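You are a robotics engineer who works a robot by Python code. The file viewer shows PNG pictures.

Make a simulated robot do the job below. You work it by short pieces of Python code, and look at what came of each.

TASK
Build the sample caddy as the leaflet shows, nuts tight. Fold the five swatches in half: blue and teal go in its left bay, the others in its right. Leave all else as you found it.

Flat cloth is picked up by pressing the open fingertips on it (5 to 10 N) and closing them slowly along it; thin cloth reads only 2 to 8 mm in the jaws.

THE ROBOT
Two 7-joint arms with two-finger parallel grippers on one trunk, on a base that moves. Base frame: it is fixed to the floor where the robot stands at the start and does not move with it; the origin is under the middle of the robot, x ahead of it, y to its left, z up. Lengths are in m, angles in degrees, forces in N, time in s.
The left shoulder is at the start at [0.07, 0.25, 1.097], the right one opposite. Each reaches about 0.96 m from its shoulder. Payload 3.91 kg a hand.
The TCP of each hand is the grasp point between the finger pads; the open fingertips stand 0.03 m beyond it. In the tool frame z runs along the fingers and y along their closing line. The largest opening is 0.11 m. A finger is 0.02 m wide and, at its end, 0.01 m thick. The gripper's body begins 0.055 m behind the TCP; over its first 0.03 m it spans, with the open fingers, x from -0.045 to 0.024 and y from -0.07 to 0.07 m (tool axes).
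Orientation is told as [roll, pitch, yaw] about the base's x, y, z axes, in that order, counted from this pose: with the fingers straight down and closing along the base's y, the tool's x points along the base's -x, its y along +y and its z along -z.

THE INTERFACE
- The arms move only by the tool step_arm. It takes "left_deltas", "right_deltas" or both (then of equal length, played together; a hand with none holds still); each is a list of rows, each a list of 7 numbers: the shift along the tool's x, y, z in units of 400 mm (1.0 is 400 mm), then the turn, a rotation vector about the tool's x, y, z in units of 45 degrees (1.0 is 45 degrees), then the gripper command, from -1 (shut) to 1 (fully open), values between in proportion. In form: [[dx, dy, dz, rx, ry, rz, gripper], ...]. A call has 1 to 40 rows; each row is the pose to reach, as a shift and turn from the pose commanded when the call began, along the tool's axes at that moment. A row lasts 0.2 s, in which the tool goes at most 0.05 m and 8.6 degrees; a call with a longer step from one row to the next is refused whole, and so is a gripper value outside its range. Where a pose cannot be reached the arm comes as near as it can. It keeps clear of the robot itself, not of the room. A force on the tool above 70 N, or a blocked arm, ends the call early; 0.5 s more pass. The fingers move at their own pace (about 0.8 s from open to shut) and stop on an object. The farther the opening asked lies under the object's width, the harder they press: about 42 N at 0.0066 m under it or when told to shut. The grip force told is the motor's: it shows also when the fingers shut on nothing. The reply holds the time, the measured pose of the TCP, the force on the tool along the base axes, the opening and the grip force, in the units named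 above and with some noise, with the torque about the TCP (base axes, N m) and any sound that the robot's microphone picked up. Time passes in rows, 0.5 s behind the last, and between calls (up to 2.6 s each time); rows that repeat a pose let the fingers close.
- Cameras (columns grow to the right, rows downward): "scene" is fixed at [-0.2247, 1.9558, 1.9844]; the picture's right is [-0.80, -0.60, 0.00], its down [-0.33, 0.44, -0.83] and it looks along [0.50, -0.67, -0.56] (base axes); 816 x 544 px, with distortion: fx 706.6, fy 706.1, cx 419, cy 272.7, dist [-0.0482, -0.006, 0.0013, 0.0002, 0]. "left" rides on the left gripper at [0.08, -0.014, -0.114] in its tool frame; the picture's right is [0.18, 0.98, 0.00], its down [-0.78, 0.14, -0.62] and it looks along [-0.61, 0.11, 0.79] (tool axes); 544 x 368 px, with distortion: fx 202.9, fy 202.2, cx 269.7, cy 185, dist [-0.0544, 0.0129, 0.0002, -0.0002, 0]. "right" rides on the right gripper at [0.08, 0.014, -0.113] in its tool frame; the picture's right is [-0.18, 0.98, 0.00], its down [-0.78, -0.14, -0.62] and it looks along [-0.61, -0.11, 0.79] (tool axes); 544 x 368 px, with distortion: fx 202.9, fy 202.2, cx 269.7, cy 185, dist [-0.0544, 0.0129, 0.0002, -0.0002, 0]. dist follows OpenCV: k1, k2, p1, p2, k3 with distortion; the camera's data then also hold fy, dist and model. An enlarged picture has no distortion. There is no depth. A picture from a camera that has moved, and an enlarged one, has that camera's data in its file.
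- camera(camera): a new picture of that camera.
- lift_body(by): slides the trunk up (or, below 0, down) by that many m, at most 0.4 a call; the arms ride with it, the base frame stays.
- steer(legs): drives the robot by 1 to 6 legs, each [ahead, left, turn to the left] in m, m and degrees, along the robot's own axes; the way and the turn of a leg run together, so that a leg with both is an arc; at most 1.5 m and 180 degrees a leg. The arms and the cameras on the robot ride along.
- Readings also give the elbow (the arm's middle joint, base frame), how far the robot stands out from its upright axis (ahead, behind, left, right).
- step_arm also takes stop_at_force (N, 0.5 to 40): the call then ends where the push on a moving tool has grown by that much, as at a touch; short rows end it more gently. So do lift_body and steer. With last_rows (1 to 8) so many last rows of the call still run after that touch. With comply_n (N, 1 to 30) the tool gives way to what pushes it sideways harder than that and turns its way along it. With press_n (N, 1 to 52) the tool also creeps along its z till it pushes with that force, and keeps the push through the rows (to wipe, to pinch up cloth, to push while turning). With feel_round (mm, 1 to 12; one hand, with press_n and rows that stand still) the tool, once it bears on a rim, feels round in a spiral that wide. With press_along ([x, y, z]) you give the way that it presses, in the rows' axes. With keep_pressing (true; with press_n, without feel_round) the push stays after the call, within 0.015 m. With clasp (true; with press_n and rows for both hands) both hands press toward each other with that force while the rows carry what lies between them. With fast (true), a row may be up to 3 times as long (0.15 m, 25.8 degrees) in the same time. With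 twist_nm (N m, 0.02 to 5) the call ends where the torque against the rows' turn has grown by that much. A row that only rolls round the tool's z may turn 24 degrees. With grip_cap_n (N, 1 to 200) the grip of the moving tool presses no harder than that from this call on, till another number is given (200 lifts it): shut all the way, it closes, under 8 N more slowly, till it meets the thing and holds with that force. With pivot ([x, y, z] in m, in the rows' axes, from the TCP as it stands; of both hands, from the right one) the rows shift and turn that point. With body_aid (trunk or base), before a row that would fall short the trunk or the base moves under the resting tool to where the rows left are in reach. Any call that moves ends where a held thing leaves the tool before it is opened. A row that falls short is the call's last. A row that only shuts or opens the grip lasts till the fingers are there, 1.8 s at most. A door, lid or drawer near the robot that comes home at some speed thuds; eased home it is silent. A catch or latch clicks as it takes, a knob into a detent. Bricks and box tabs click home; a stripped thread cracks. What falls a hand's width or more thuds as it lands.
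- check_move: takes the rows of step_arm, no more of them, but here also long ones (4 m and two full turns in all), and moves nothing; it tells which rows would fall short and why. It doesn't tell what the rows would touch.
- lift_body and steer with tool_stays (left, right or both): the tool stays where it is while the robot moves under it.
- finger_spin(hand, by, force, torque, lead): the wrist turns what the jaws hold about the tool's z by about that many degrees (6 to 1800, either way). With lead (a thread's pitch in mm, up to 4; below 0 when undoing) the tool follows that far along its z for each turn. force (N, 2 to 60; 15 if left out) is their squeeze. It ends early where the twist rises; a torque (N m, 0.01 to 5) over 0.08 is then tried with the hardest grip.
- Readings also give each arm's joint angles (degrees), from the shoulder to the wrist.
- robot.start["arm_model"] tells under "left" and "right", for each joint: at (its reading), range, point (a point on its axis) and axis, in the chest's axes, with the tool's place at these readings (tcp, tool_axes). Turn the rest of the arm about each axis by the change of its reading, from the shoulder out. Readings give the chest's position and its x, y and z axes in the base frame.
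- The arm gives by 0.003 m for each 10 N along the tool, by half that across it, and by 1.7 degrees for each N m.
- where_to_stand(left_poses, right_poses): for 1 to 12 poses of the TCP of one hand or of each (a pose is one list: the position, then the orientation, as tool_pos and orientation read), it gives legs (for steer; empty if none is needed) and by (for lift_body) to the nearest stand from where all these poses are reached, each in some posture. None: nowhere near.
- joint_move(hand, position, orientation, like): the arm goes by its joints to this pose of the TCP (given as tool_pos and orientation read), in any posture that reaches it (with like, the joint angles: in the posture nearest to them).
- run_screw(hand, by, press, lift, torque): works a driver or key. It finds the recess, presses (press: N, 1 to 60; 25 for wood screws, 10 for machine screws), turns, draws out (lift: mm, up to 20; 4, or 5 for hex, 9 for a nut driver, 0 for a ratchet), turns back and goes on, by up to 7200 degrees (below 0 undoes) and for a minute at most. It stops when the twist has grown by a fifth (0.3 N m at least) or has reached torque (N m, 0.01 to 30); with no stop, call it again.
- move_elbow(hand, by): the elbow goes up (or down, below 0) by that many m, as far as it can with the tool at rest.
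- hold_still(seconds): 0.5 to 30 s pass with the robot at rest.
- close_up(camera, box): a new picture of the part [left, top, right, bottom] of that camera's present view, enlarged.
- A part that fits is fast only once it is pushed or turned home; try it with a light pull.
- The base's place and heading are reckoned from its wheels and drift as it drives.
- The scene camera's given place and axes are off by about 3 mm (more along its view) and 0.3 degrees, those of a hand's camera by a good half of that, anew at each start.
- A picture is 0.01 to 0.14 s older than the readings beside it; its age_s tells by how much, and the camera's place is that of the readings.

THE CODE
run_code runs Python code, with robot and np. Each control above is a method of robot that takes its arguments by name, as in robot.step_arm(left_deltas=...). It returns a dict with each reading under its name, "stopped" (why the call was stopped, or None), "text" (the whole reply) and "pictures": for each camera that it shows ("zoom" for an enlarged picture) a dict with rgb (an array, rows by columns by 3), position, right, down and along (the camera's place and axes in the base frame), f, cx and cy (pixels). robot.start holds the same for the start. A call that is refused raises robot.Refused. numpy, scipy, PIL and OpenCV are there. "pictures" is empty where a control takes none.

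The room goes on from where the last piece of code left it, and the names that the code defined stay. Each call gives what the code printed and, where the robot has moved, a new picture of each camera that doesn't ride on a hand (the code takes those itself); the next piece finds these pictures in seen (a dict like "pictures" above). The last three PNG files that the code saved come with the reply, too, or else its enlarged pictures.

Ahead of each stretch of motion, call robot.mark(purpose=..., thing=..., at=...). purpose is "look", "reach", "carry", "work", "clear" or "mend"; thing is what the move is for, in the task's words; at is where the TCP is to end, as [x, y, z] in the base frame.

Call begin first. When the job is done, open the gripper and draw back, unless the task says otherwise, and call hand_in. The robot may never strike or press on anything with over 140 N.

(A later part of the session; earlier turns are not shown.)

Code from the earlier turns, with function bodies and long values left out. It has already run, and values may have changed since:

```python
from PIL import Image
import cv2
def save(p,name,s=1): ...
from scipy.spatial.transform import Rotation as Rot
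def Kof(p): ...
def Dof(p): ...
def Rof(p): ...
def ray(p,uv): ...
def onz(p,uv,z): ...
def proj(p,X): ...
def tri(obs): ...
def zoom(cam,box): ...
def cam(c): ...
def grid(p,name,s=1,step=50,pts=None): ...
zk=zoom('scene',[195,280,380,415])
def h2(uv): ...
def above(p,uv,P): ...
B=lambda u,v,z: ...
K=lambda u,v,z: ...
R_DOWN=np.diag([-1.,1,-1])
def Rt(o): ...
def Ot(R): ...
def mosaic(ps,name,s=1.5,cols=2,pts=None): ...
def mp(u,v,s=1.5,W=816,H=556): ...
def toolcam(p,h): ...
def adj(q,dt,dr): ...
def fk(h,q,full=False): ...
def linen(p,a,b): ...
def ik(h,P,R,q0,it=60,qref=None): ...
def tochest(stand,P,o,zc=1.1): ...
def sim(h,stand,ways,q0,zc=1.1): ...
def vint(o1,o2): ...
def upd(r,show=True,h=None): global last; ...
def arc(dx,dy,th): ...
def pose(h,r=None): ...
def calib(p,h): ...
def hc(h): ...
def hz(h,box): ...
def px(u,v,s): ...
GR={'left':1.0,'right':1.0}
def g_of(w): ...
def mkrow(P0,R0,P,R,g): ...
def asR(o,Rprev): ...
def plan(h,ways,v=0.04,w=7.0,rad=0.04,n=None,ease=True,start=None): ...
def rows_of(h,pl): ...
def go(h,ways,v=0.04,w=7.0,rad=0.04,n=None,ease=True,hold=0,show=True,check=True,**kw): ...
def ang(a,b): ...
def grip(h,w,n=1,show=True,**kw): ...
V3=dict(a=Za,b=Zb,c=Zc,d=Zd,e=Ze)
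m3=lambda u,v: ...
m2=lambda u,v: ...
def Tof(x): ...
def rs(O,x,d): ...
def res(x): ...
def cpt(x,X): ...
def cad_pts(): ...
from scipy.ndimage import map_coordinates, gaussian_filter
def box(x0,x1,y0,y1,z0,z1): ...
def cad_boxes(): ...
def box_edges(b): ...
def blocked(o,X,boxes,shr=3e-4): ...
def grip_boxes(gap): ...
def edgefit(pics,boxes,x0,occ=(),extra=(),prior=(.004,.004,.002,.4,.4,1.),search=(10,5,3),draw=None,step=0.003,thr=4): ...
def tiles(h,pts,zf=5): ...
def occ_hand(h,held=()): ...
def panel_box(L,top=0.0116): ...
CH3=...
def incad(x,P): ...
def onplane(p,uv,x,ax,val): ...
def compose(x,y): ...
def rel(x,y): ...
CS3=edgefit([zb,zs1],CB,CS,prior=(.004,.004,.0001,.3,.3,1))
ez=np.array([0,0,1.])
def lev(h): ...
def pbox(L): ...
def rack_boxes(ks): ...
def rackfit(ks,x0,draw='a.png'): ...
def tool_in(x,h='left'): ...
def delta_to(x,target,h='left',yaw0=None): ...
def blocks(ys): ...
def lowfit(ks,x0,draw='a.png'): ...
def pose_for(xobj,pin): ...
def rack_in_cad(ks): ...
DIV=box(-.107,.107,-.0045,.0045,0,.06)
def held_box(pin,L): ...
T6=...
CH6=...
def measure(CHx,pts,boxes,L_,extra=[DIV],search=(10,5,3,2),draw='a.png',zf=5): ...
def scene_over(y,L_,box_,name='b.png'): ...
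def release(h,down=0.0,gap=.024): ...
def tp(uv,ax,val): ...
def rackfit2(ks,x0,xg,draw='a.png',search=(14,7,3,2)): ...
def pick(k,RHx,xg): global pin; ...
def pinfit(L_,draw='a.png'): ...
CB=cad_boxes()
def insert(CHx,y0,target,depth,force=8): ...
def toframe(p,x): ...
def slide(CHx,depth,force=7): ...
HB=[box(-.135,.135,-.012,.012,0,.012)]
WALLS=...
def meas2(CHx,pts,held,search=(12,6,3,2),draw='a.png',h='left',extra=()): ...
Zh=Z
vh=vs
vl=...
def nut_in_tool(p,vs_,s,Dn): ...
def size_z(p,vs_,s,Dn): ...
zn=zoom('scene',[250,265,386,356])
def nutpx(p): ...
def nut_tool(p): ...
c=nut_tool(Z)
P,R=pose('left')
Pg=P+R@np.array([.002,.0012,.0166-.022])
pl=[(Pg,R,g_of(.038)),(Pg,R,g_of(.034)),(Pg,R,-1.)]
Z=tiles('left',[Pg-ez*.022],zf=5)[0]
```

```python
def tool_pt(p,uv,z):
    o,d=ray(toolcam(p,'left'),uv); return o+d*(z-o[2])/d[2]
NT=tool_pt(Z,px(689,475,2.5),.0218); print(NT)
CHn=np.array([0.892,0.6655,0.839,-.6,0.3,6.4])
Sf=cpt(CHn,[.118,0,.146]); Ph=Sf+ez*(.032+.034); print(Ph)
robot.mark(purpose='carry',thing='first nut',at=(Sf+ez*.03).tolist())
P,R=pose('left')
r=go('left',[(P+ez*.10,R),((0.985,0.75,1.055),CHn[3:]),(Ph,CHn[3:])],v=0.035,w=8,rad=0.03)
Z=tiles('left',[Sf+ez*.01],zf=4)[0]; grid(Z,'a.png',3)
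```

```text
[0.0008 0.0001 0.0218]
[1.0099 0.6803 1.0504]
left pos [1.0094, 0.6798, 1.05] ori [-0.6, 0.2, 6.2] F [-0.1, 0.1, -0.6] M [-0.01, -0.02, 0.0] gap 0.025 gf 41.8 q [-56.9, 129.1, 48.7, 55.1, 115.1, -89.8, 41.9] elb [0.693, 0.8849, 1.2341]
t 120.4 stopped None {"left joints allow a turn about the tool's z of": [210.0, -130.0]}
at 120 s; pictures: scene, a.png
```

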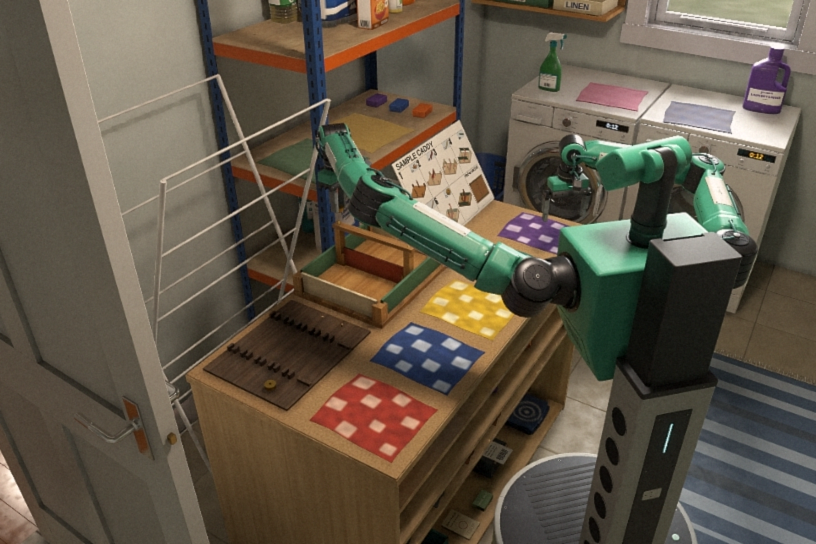

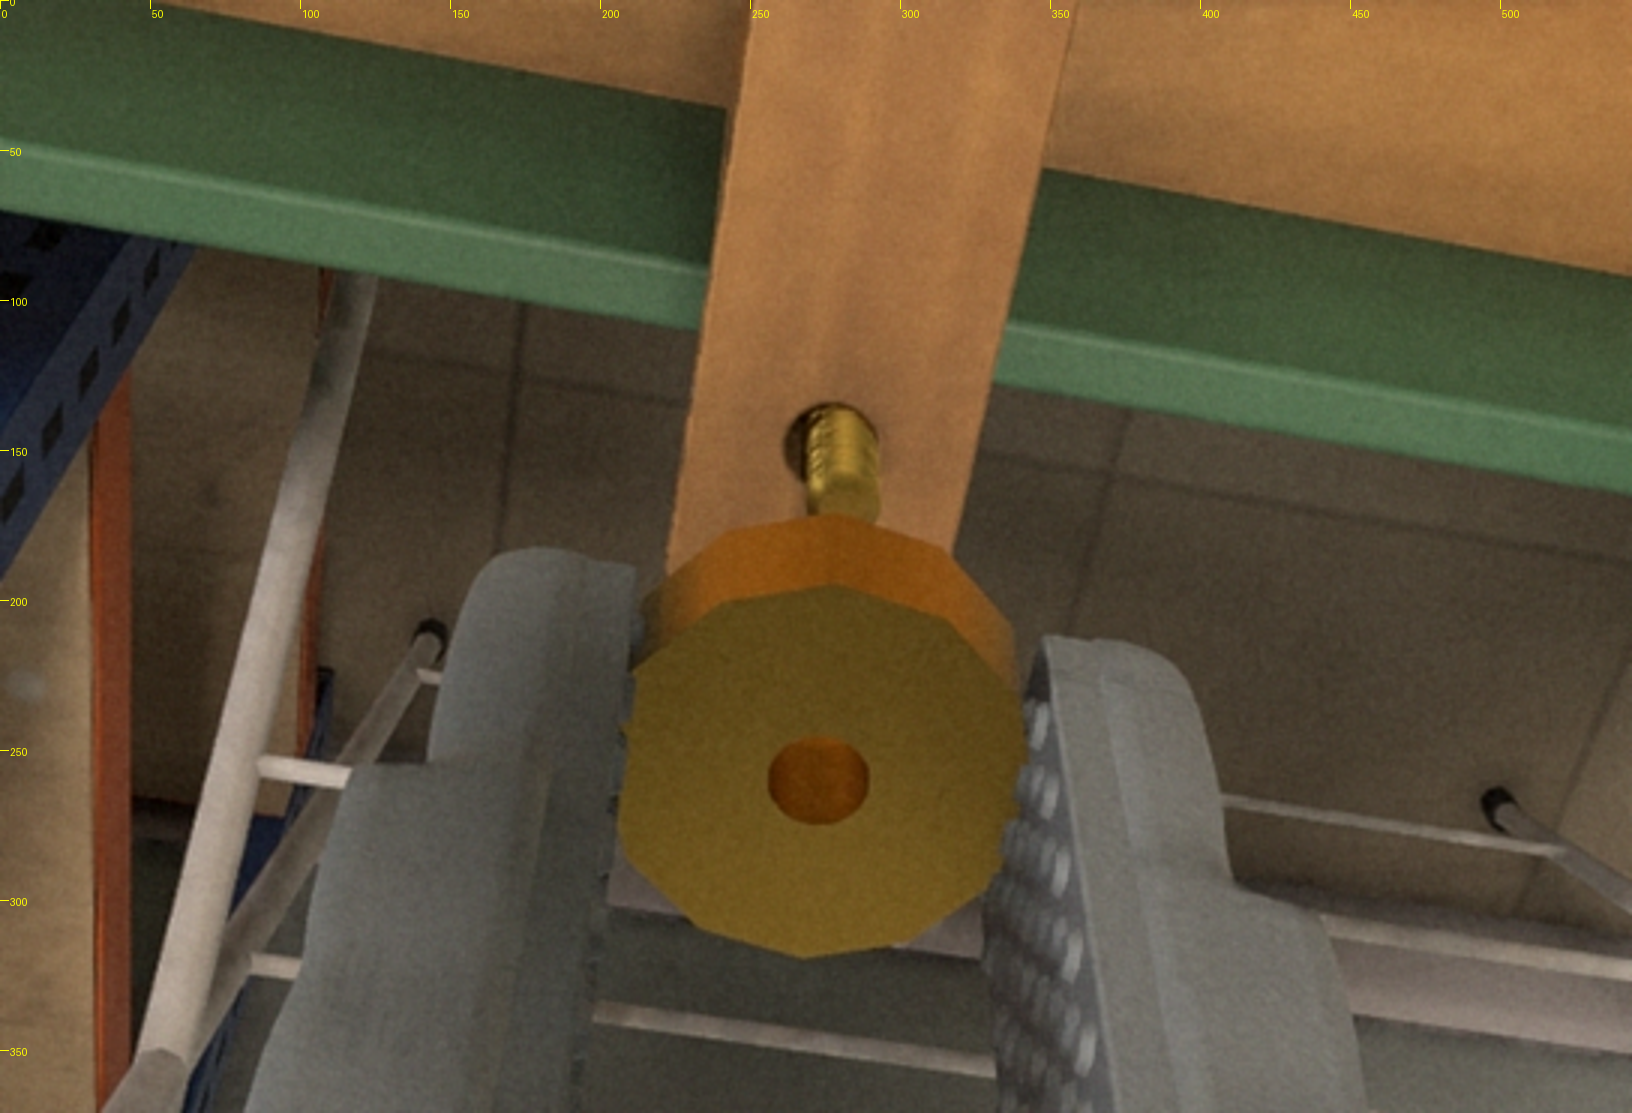

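```python
HBc=box(-.135,.135,-.0125,.0125,.121,.133)
nb=[box(-.016,.016,-.015,.015,.02,.034)]
ptsS=[[.125,.165,.03],[.125,-.165,.03],[.06,-.17,.03],[.04,.17,.03],[.135,.08,.03],[.135,-.08,.03]]
CH16=meas2(CHn,ptsS,nb,extra=[HBc],draw='b.png')
Hf=edgefit(tiles('left',cpt(CH16,[[.1,0,.133],[.06,0,.133],[.035,0,.133]]),zf=6),HB,compose(CH16,[0,0,.121,0,0,0]),occ=occ_hand('left',nb),prior=(.0001,.002,.002,.02,.02,.3),step=.002,search=(10,5,2)); print('handle',rel(CH16,Hf))
Z=tiles('left',[Sf+ez*.005],zf=6)[0]
ring=lambda z,r=.003:[[.118+r*np.cos(a),r*np.sin(a),z] for a in np.arange(0,6.28,.785)]
grid(Z,'a.png',3,pts=cpt(CH16,ring(.133)+ring(.1455)))
P,R=pose('left'); print('nut axis in caddy',incad(CH16,P+R@(NT+[0,0,.01])))
```

```text
fit [ 0.8923  0.6671  0.8367 -0.6033 -0.1329  6.3737] n 553 med 0.47
fit [ 0.8919  0.6674  0.959  -0.6019 -0.1327  6.2685] n 48 med 0.33
handle [-0.0001 -0.0009  0.1223  0.0011  0.0013 -0.1052]
nut axis in caddy [ 0.1173 -0.0024  0.1812]
at 120 s; pictures: b.png, a.png
```

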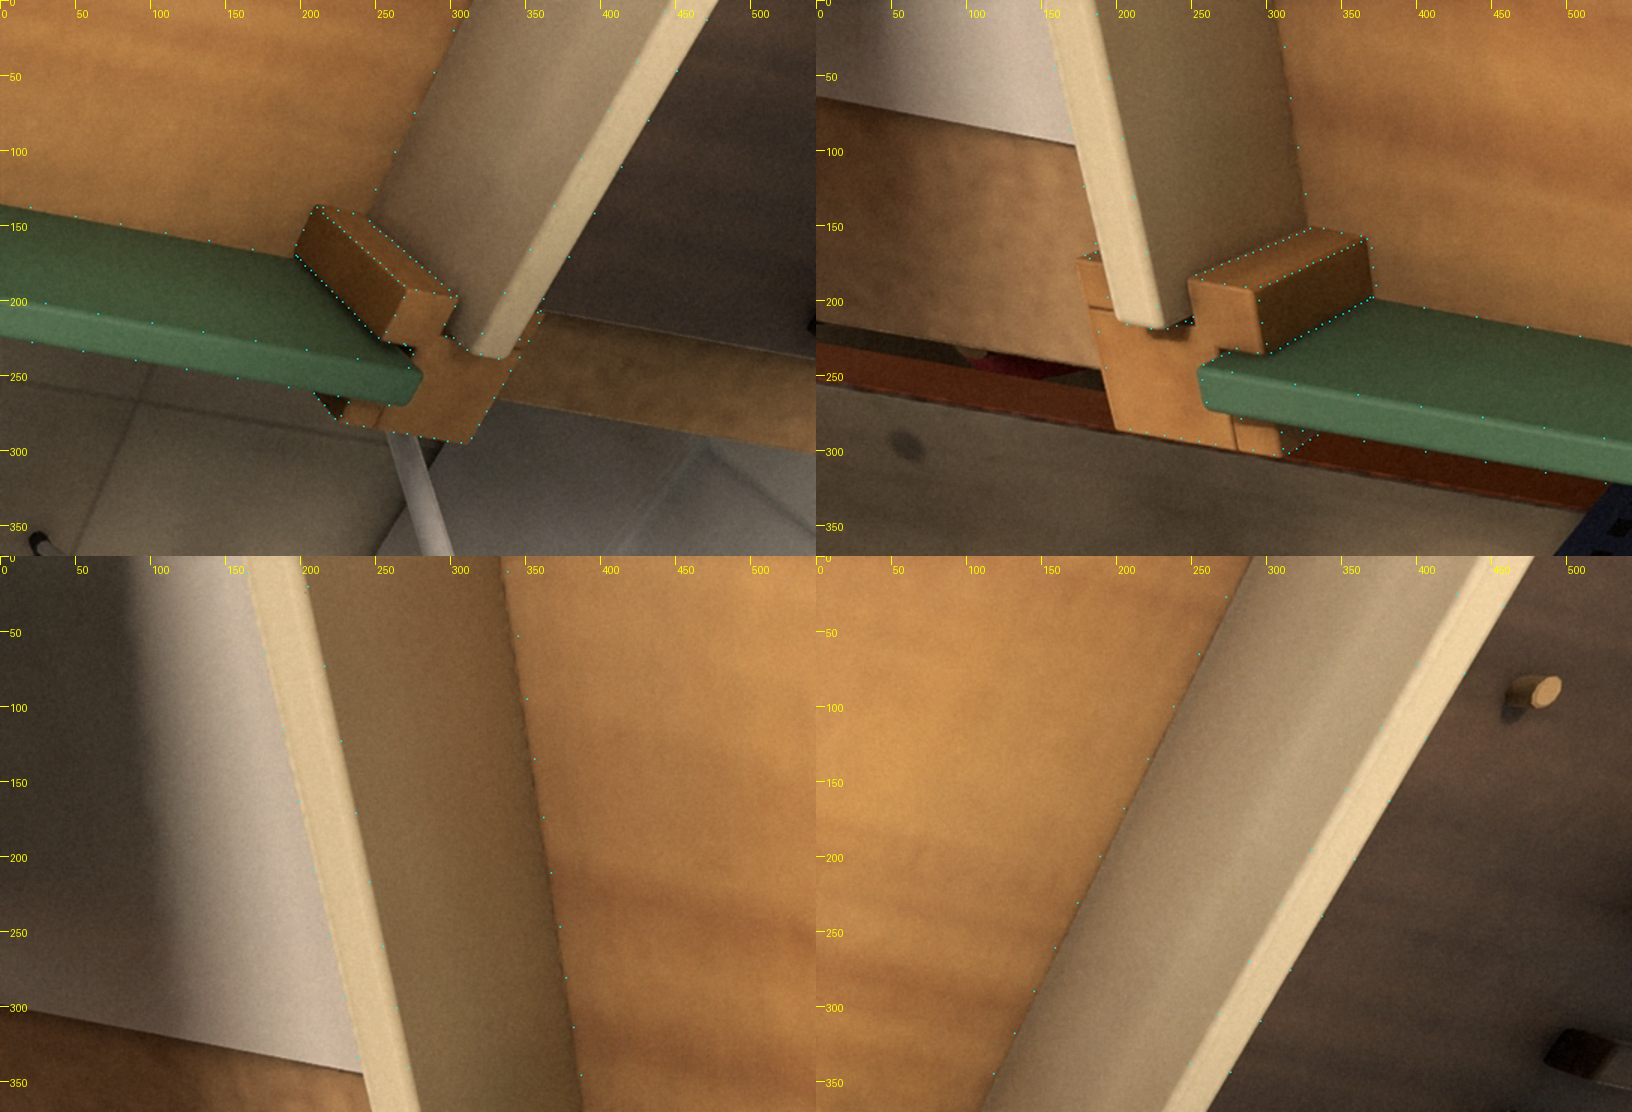

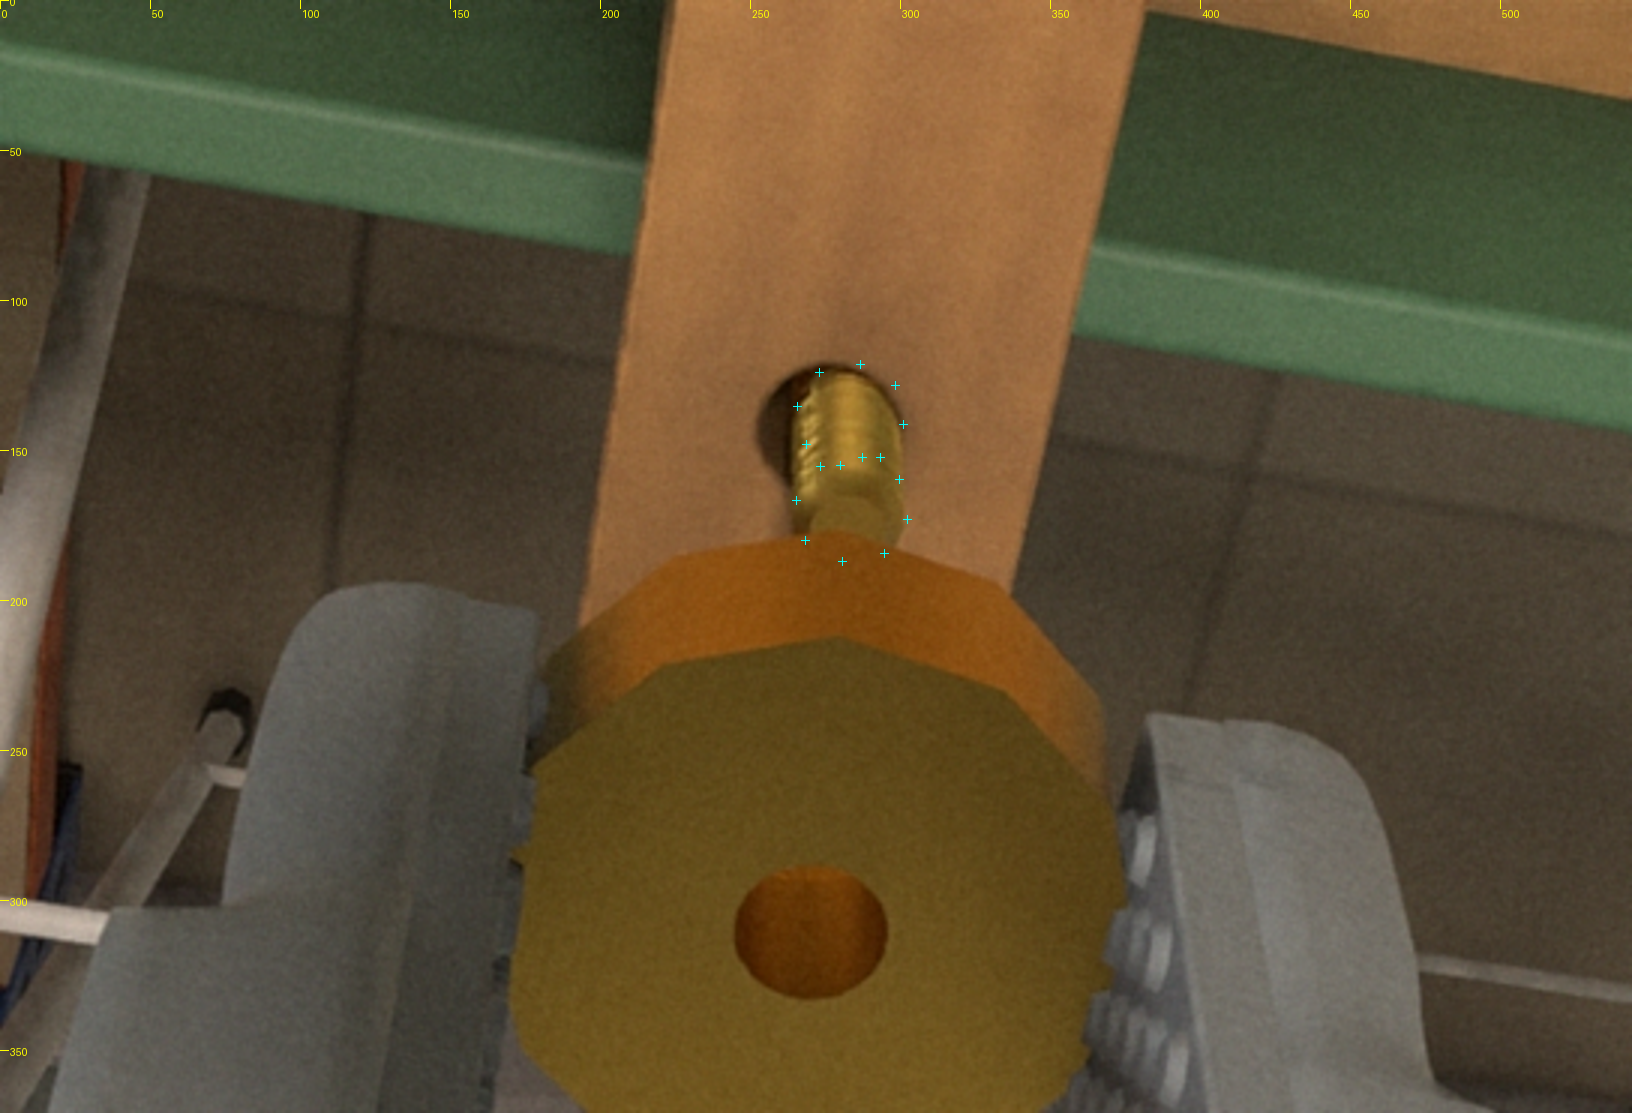

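```python
def nut_bottom(CHx):
    P,R=pose('left'); return incad(CHx,P+R@(NT+[0,0,.01]))
def nut_pose(CHx,X,Y,Zb,yaw=0):
    t,Rc=Tof(CHx); R=Rc@Rot.from_euler('z',yaw,degrees=True).as_matrix()@R_DOWN
    return cpt(CHx,[X,Y,Zb])-R@(NT+[0,0,.01]),R
Pt,Rtg=nut_pose(CH16,.118,-.0002,.153)
r=go('left',[(Pt+ez*.012,Rtg),(Pt,Rtg)],v=0.01,rad=0.004); nb_=nut_bottom(CH16); print(nb_)
robot.mark(purpose='work',thing='first nut (set on the far stud and screw tight)',at=(Pt-ez*.02).tolist())
P,R=pose('left'); d=Tof(CH16)[1]@np.array([.118-nb_[0],-.0002-nb_[1],0])
pl=[(P+d-ez*s,R,-1) for s in np.arange(.001,.0161,.0015)]
r=upd(robot.step_arm(left_deltas=rows_of('left',pl),stop_at_force=3),h='left'); print(nut_bottom(CH16))
zs1=zoom('scene',[280,180,416,271]); grid(zs1,'a.png',2)
```

```text
left pos [1.0099, 0.6821, 1.0225] ori [-0.5, 0.2, 6.3] F [0.0, 0.0, -0.5] M [0.0, -0.01, 0.01] gap 0.025 gf 41.4 q [-57.7, 128.6, 46.1, 56.8, 116.3, -86.3, 42.0] elb [0.695, 0.8881, 1.2289]
t 122.1 stopped None {"left joints allow a turn about the tool's z of": [210.0, -140.0]}
[0.118  0.0001 0.1537]
left pos [1.0108, 0.6819, 1.0132] ori [-0.5, 0.1, 6.3] F [1.6, 1.1, -0.6] M [0.0, -0.03, -0.02] gap 0.025 gf 42.1 q [-58.3, 128.4, 46.0, 57.2, 116.2, -85.4, 42.1] elb [0.6959, 0.888, 1.2252]
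t 124.1 stopped stopped in row 8 (left hand): the force on the tool changed by as much as was asked; the commanded pose now lies on the row's line, as far along as the tool got {"left joints allow a turn about the tool's z of": [210.0, -130.0], 'stopped in row 8 (left hand)': "the force on the tool changed by as much as was asked; the commanded pose now lies on the row's line, as far along as the tool got"}
[ 0.1189 -0.0001  0.1444]
at 124 s; pictures: scene, a.png
```

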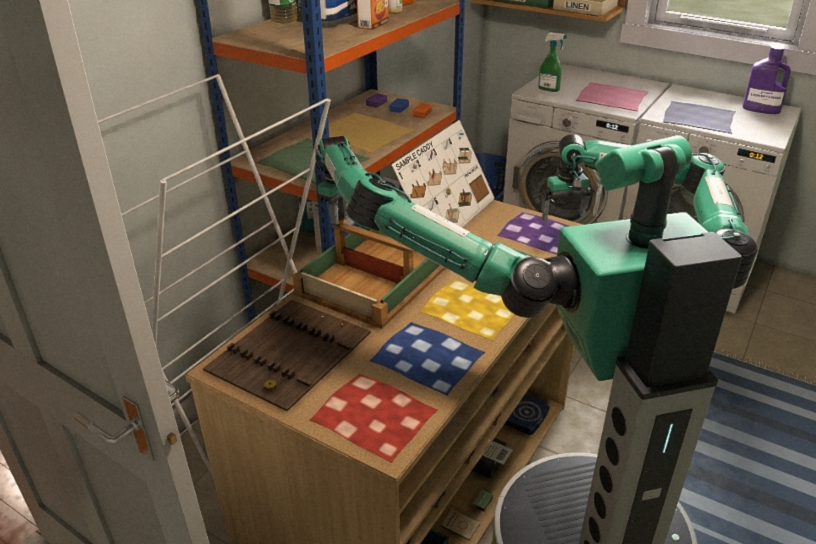

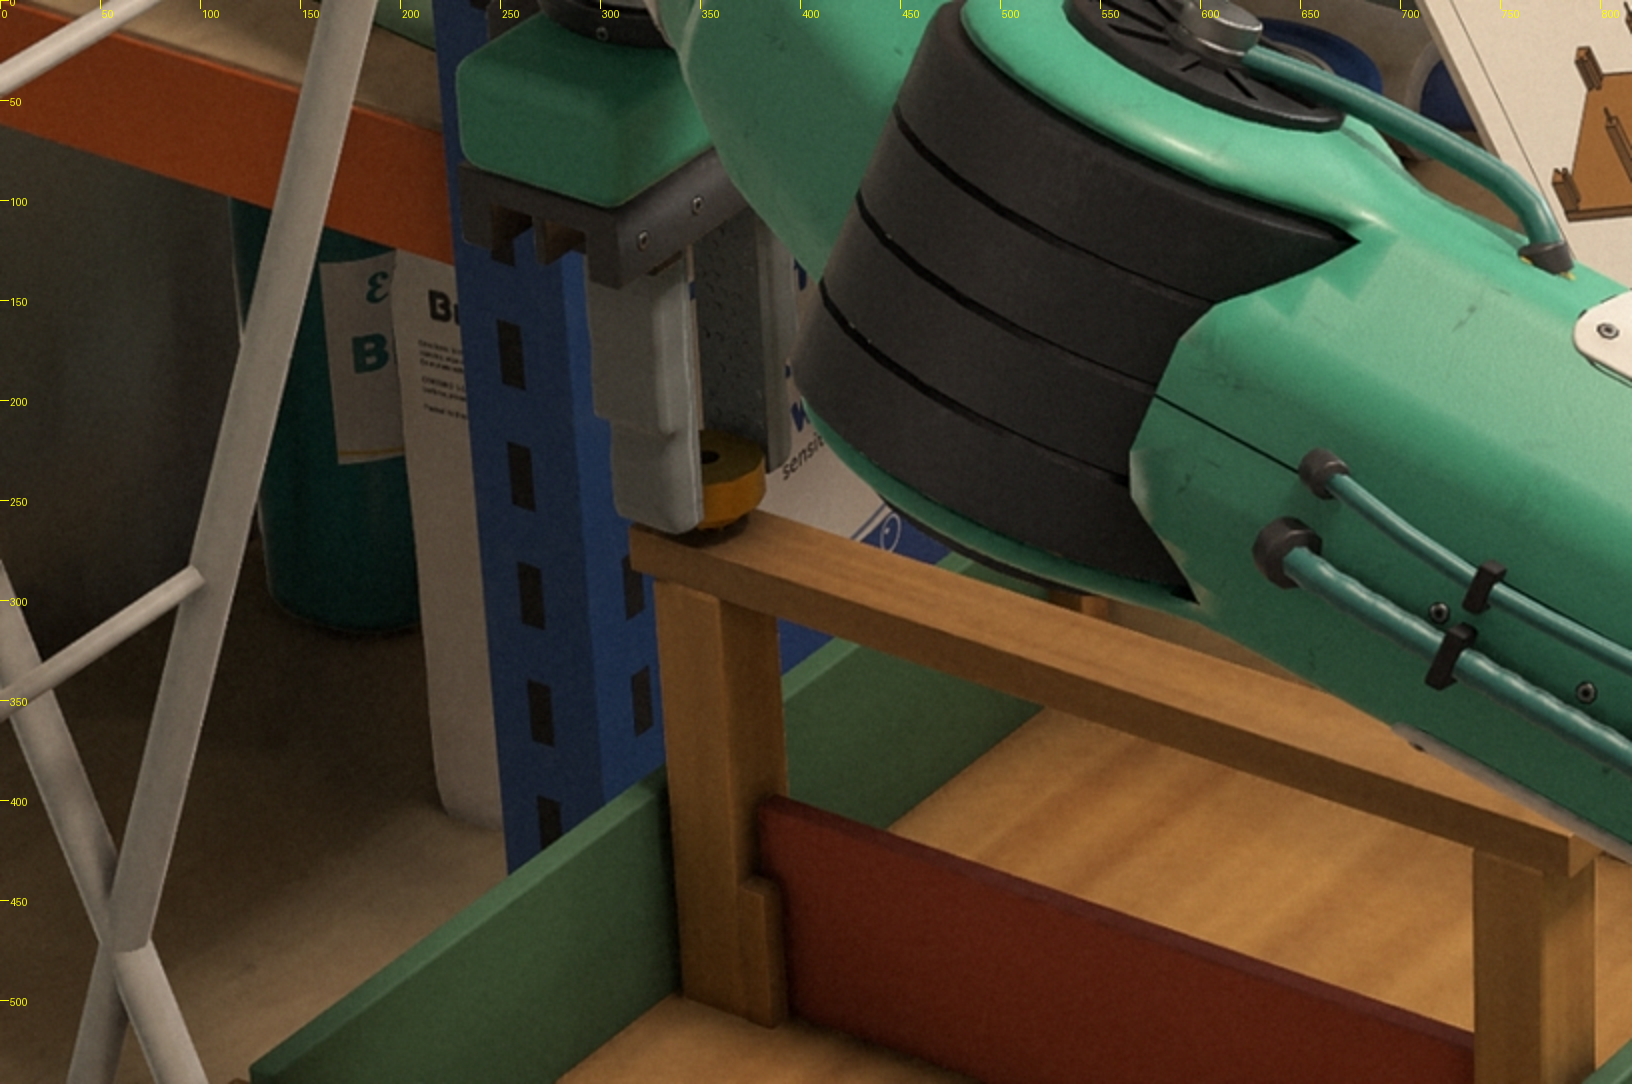

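```python
zs_=np.arange(.124,.144,.00005); p=V3['b']; g=p['rgb'].astype(float).mean(2); best=[]
for dy in (-.001,0,.001):
    uv=proj(p,cpt(CH3,[[.118-.003,dy,z] for z in zs_])); ok=uv[:,1]<g.shape[0]-1
    s_=map_coordinates(g,[uv[ok,1],uv[ok,0]],order=1); s_=s_-gaussian_filter(s_,30); F=np.abs(np.fft.rfft(s_*np.hanning(len(s_)),8192)); f=np.fft.rfftfreq(8192,.05); k=(f>.3)&(f<2); best.append(1/f[k][F[k].argmax()])
print('pitch mm',best)
r=upd(robot.finger_spin(hand='left',by=360,force=15,lead=1.0),h='left'); print(r['text'][:600]); print(nut_bottom(CH16))
Z=tiles('left',[pose('left')[0]-ez*.022],zf=4)[0]; grid(Z,'b.png',2)
zs1=zoom('scene',[280,180,416,271]); grid(zs1,'a.png',2)
```

```text
pitch mm [np.float64(2.3953216374269006), np.float64(2.3813953488372093), np.float64(2.3813953488372093)]
left pos [1.0096, 0.6825, 1.0127] ori [0.5, 0.4, -173.3] F [0.1, 0.1, -0.1] M [0.0, 0.02, 0.01] gap 0.0394 gf 0.1 q [-60.7, 126.5, 52.0, 58.2, 111.6, -86.9, -135.9] elb [0.6981, 0.8959, 1.2141]
t 136.7 stopped None {'left_mean force': [-0.43, -0.13, -0.51], 'right_mean force': [0.2, 0.13, -0.18], 'fingers rolled': 360.0, 'strokes': 3}
time_s: 136.7
left_tool_pos: [1.0096, 0.6825, 1.0127]
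left_orientation: [0.5, 0.4, -173.3]
left_contact_force: [0.1, 0.1, -0.1]
left_mean force: [-0.43, -0.13, -0.51]
left_moment: [0.0, 0.02, 0.01]
left_finger_gap: 0.0394
left_grip_force: 0.1
left_joint angles: [-60.7, 126.5, 52.0, 58.2, 111.6, -86.9, -135.9]
left_elbow: [0.6981, 0.8959, 1.2141]
right_tool_pos: [0.5272, 0.235, 0.9857]
right_orientation: [-0.1, -0.2, -38.3]
right_contact_force: [0.3, 0.1, -0.3]
right_mean force: [0.2, 0.13, -0.18]
right_moment: [-0.01, 0.04, 0.01]
right_finger_gap: 0.11
right_grip_force: 0.1
right_joint angles:
[0.1196 0.0004 0.1439]
at 137 s; pictures: scene, b.png, a.png
```

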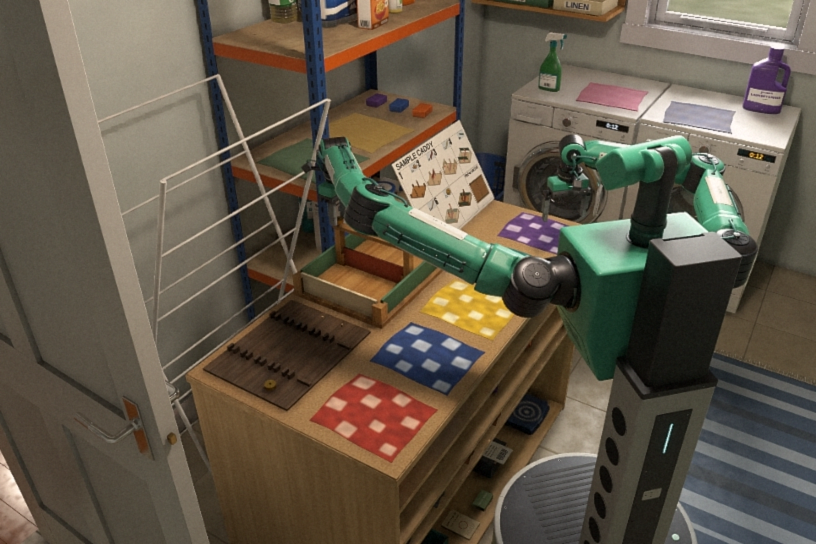

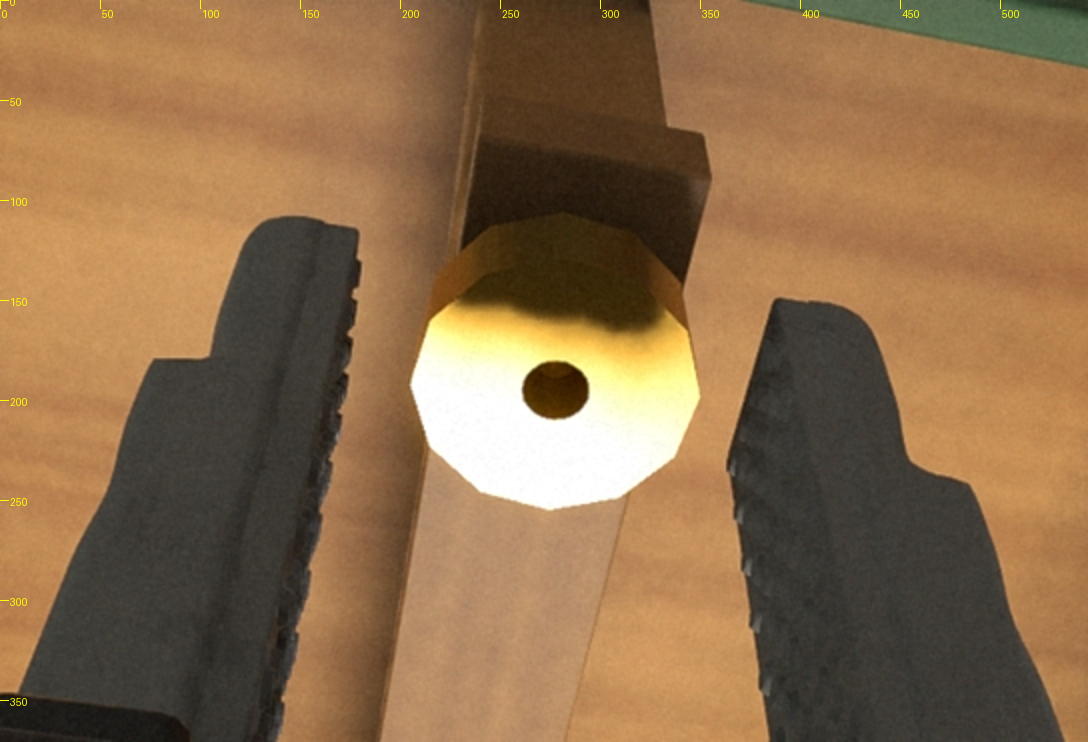

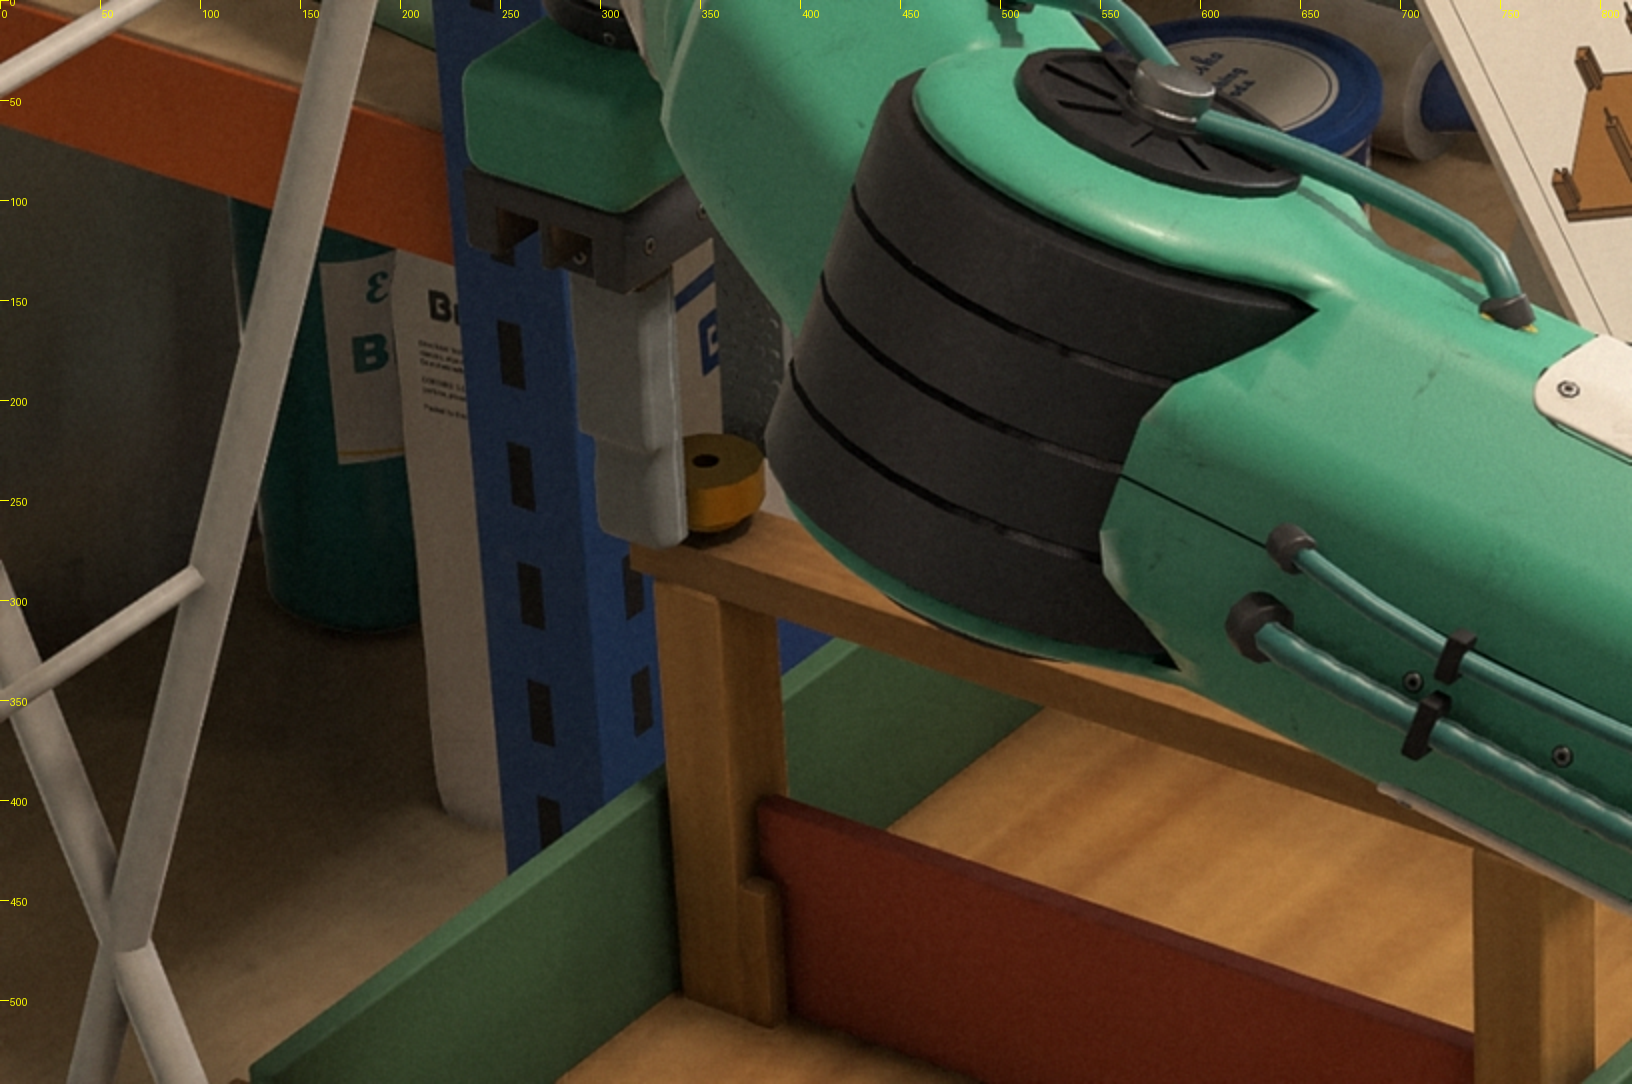

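```python
vs_=[(411,385),(428,322),(688,332),(700,397),(676,456),(620,498),(550,510),(481,492),(429,448)]
for z in (.021,.022,.023):
    c=tool_pt(Z,px(556,390,2),z); print(z,c,np.mean([np.linalg.norm(tool_pt(Z,px(*v,2),z)-c) for v in vs_])*2)
r=upd(robot.finger_spin(hand='left',by=1800,force=15,lead=1.0,torque=0.5),h='left'); print(nut_bottom(CH16))
Z=tiles('left',[pose('left')[0]-ez*.022],zf=4)[0]; grid(Z,'b.png',2)
zs1=zoom('scene',[280,180,416,271]); grid(zs1,'a.png',2)
```

```text
0.021 [-0.0003  0.0008  0.021 ] 0.02805196070133365
0.022 [-0.0009  0.0009  0.022 ] 0.02826447676900308
0.023 [-0.0015  0.001   0.023 ] 0.0284769928366725
left pos [1.0087, 0.6833, 1.0162] ori [-0.4, -0.6, -72.8] F [-0.2, 0.1, -0.4] M [-0.01, -0.04, -0.01] gap 0.04 gf 0.1 q [-56.4, 129.0, 42.2, 57.6, 118.8, -84.3, -37.6] elb [0.6931, 0.887, 1.234]
t 202.7 stopped None {'left_mean force': [0.56, 0.84, -0.59], 'right_mean force': [0.31, -0.04, 0.16], 'fingers rolled': 1340.0, 'strokes': 10}
[0.1177 0.0021 0.1474]
at 203 s; pictures: scene, b.png, a.png
```

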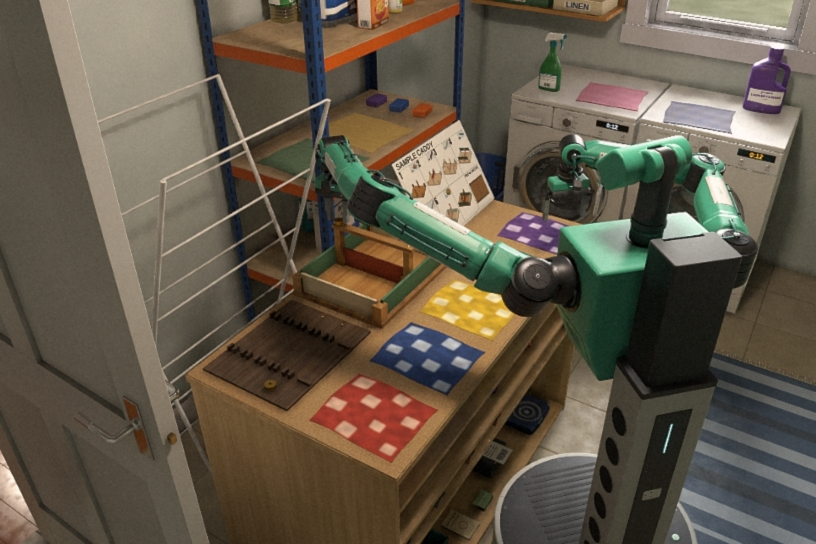

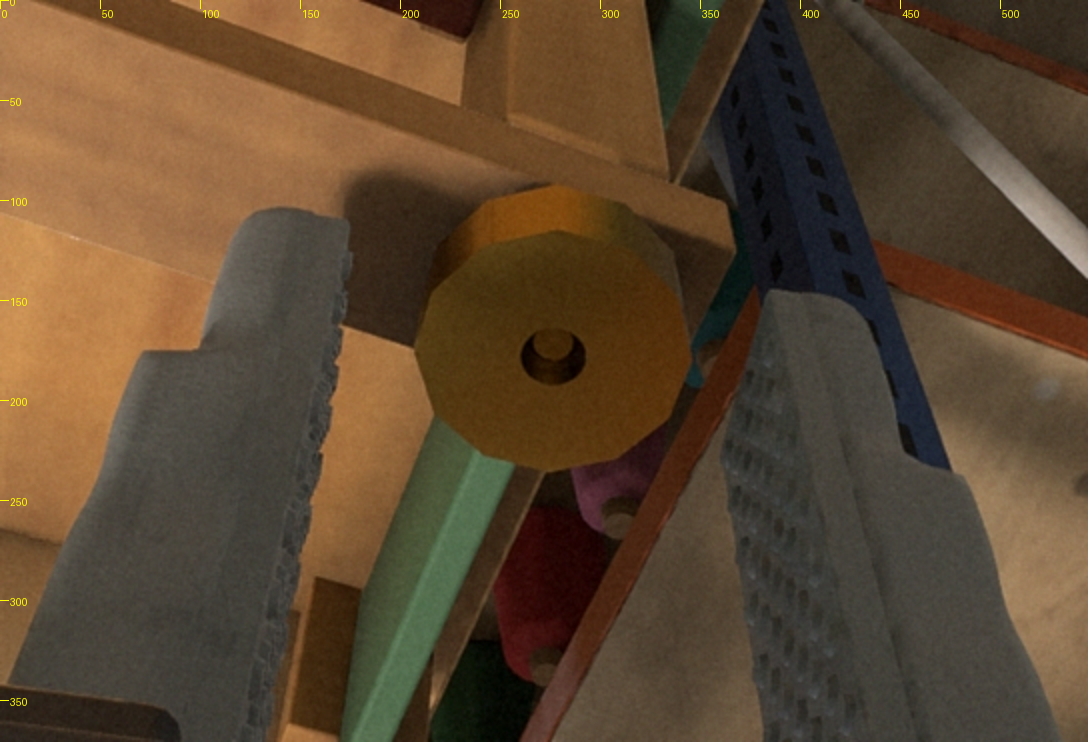

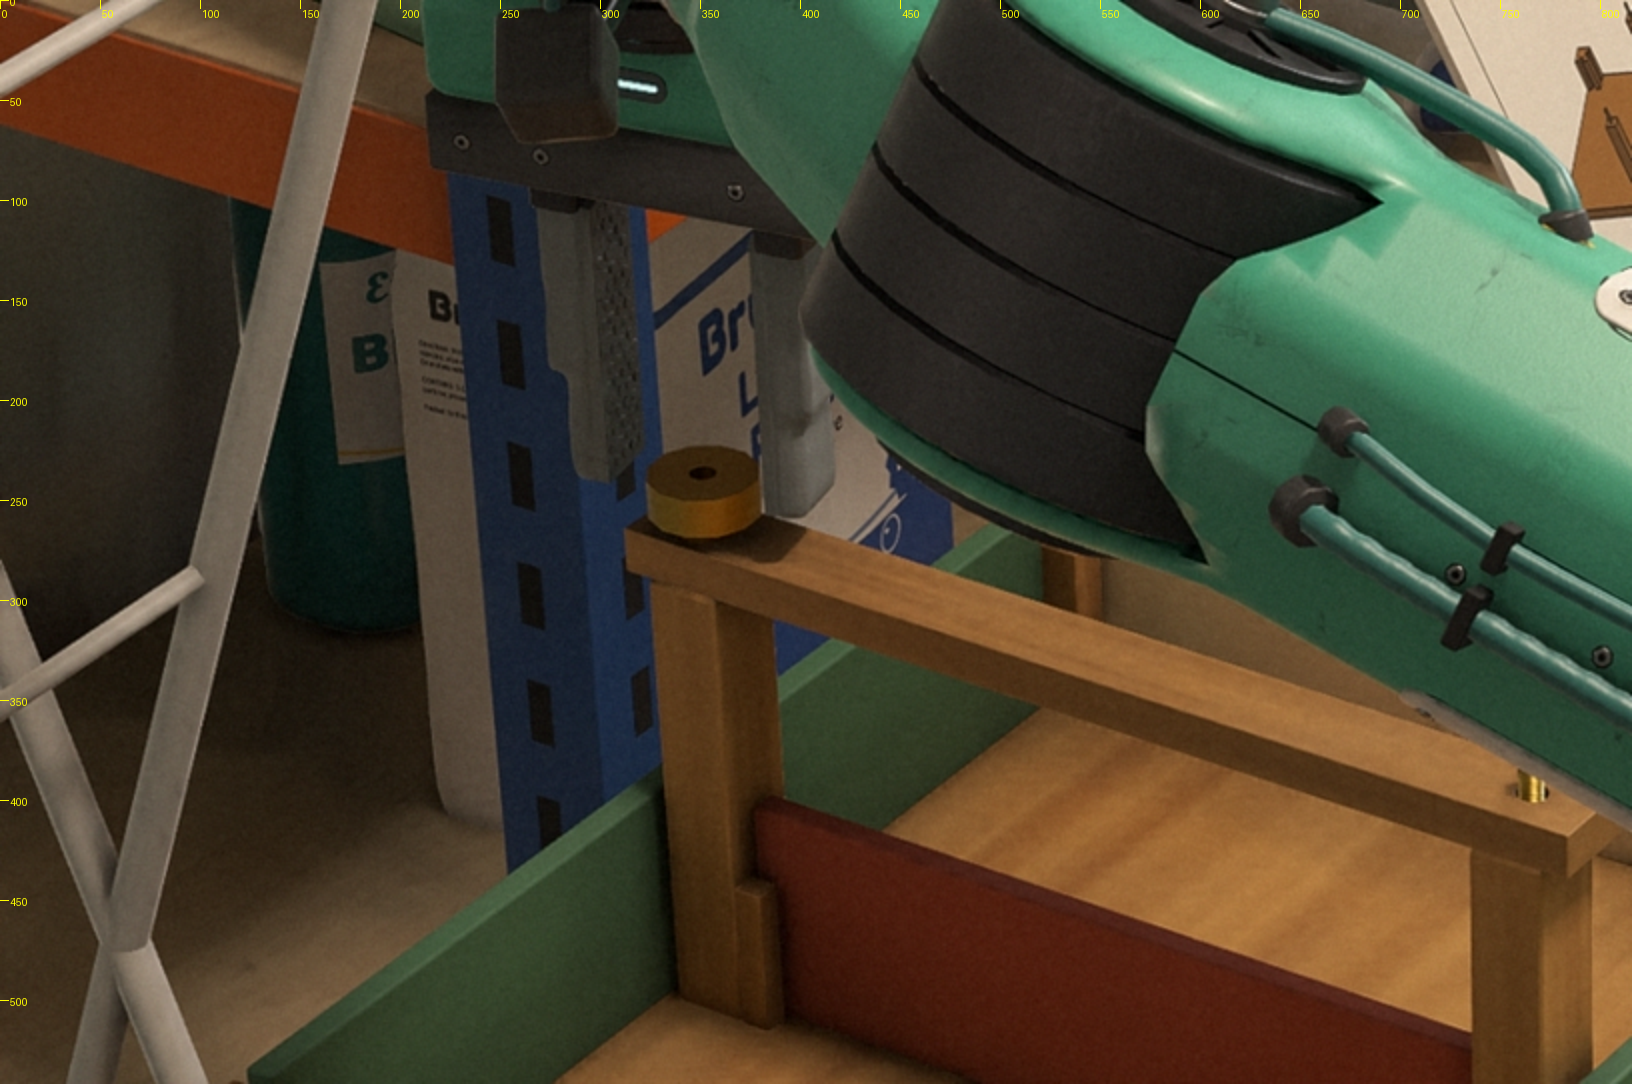

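```python
GR['left']=g_of(.04)
print([l for l in r['text'].split('\n') if not l.startswith(('left_','right_'))])
Z=tiles('left',[pose('left')[0]-ez*.028],zf=6)[0]; grid(Z,'b.png',2.5)
zs1=zoom('scene',[280,200,416,291]); CS4=edgefit([zs1],CB+WALLS,CS3,extra=[DIV,HBc],prior=(.003,.003,.00005,.002,.002,.5),search=(5,3,2)); print(rel(CS3,CS4))
im=Image.fromarray(zs1['rgb'].astype(np.uint8)).crop((300,90,420,180)).resize((1200,900),Image.BICUBIC); im.save('a.png')
```

```text
['time_s: 202.7', 'trunk travel left (down, up): [-0.537, 0.403]', 'robot x, y, heading: [0.1156, 0.6425, -38.9]', 'stands out: [0.72, 0.29, 0.65, 0.48]', 'chest position: [0.1202, 0.6406, 1.1014]', 'chest axes: [[0.7792, -0.6268, -0.0042], [0.6268, 0.7792, -0.0012], [0.0041, -0.0017, 1.0]]', 'fingers rolled: 1340.0', 'strokes: 10']
fit [ 0.9049  0.6678  0.8368  0.024  -0.2106  5.6754] n 393 med 0.3
[-0.0004  0.0017 -0.      0.0005 -0.0001  0.1605]
at 203 s; pictures: b.png, a.png
```

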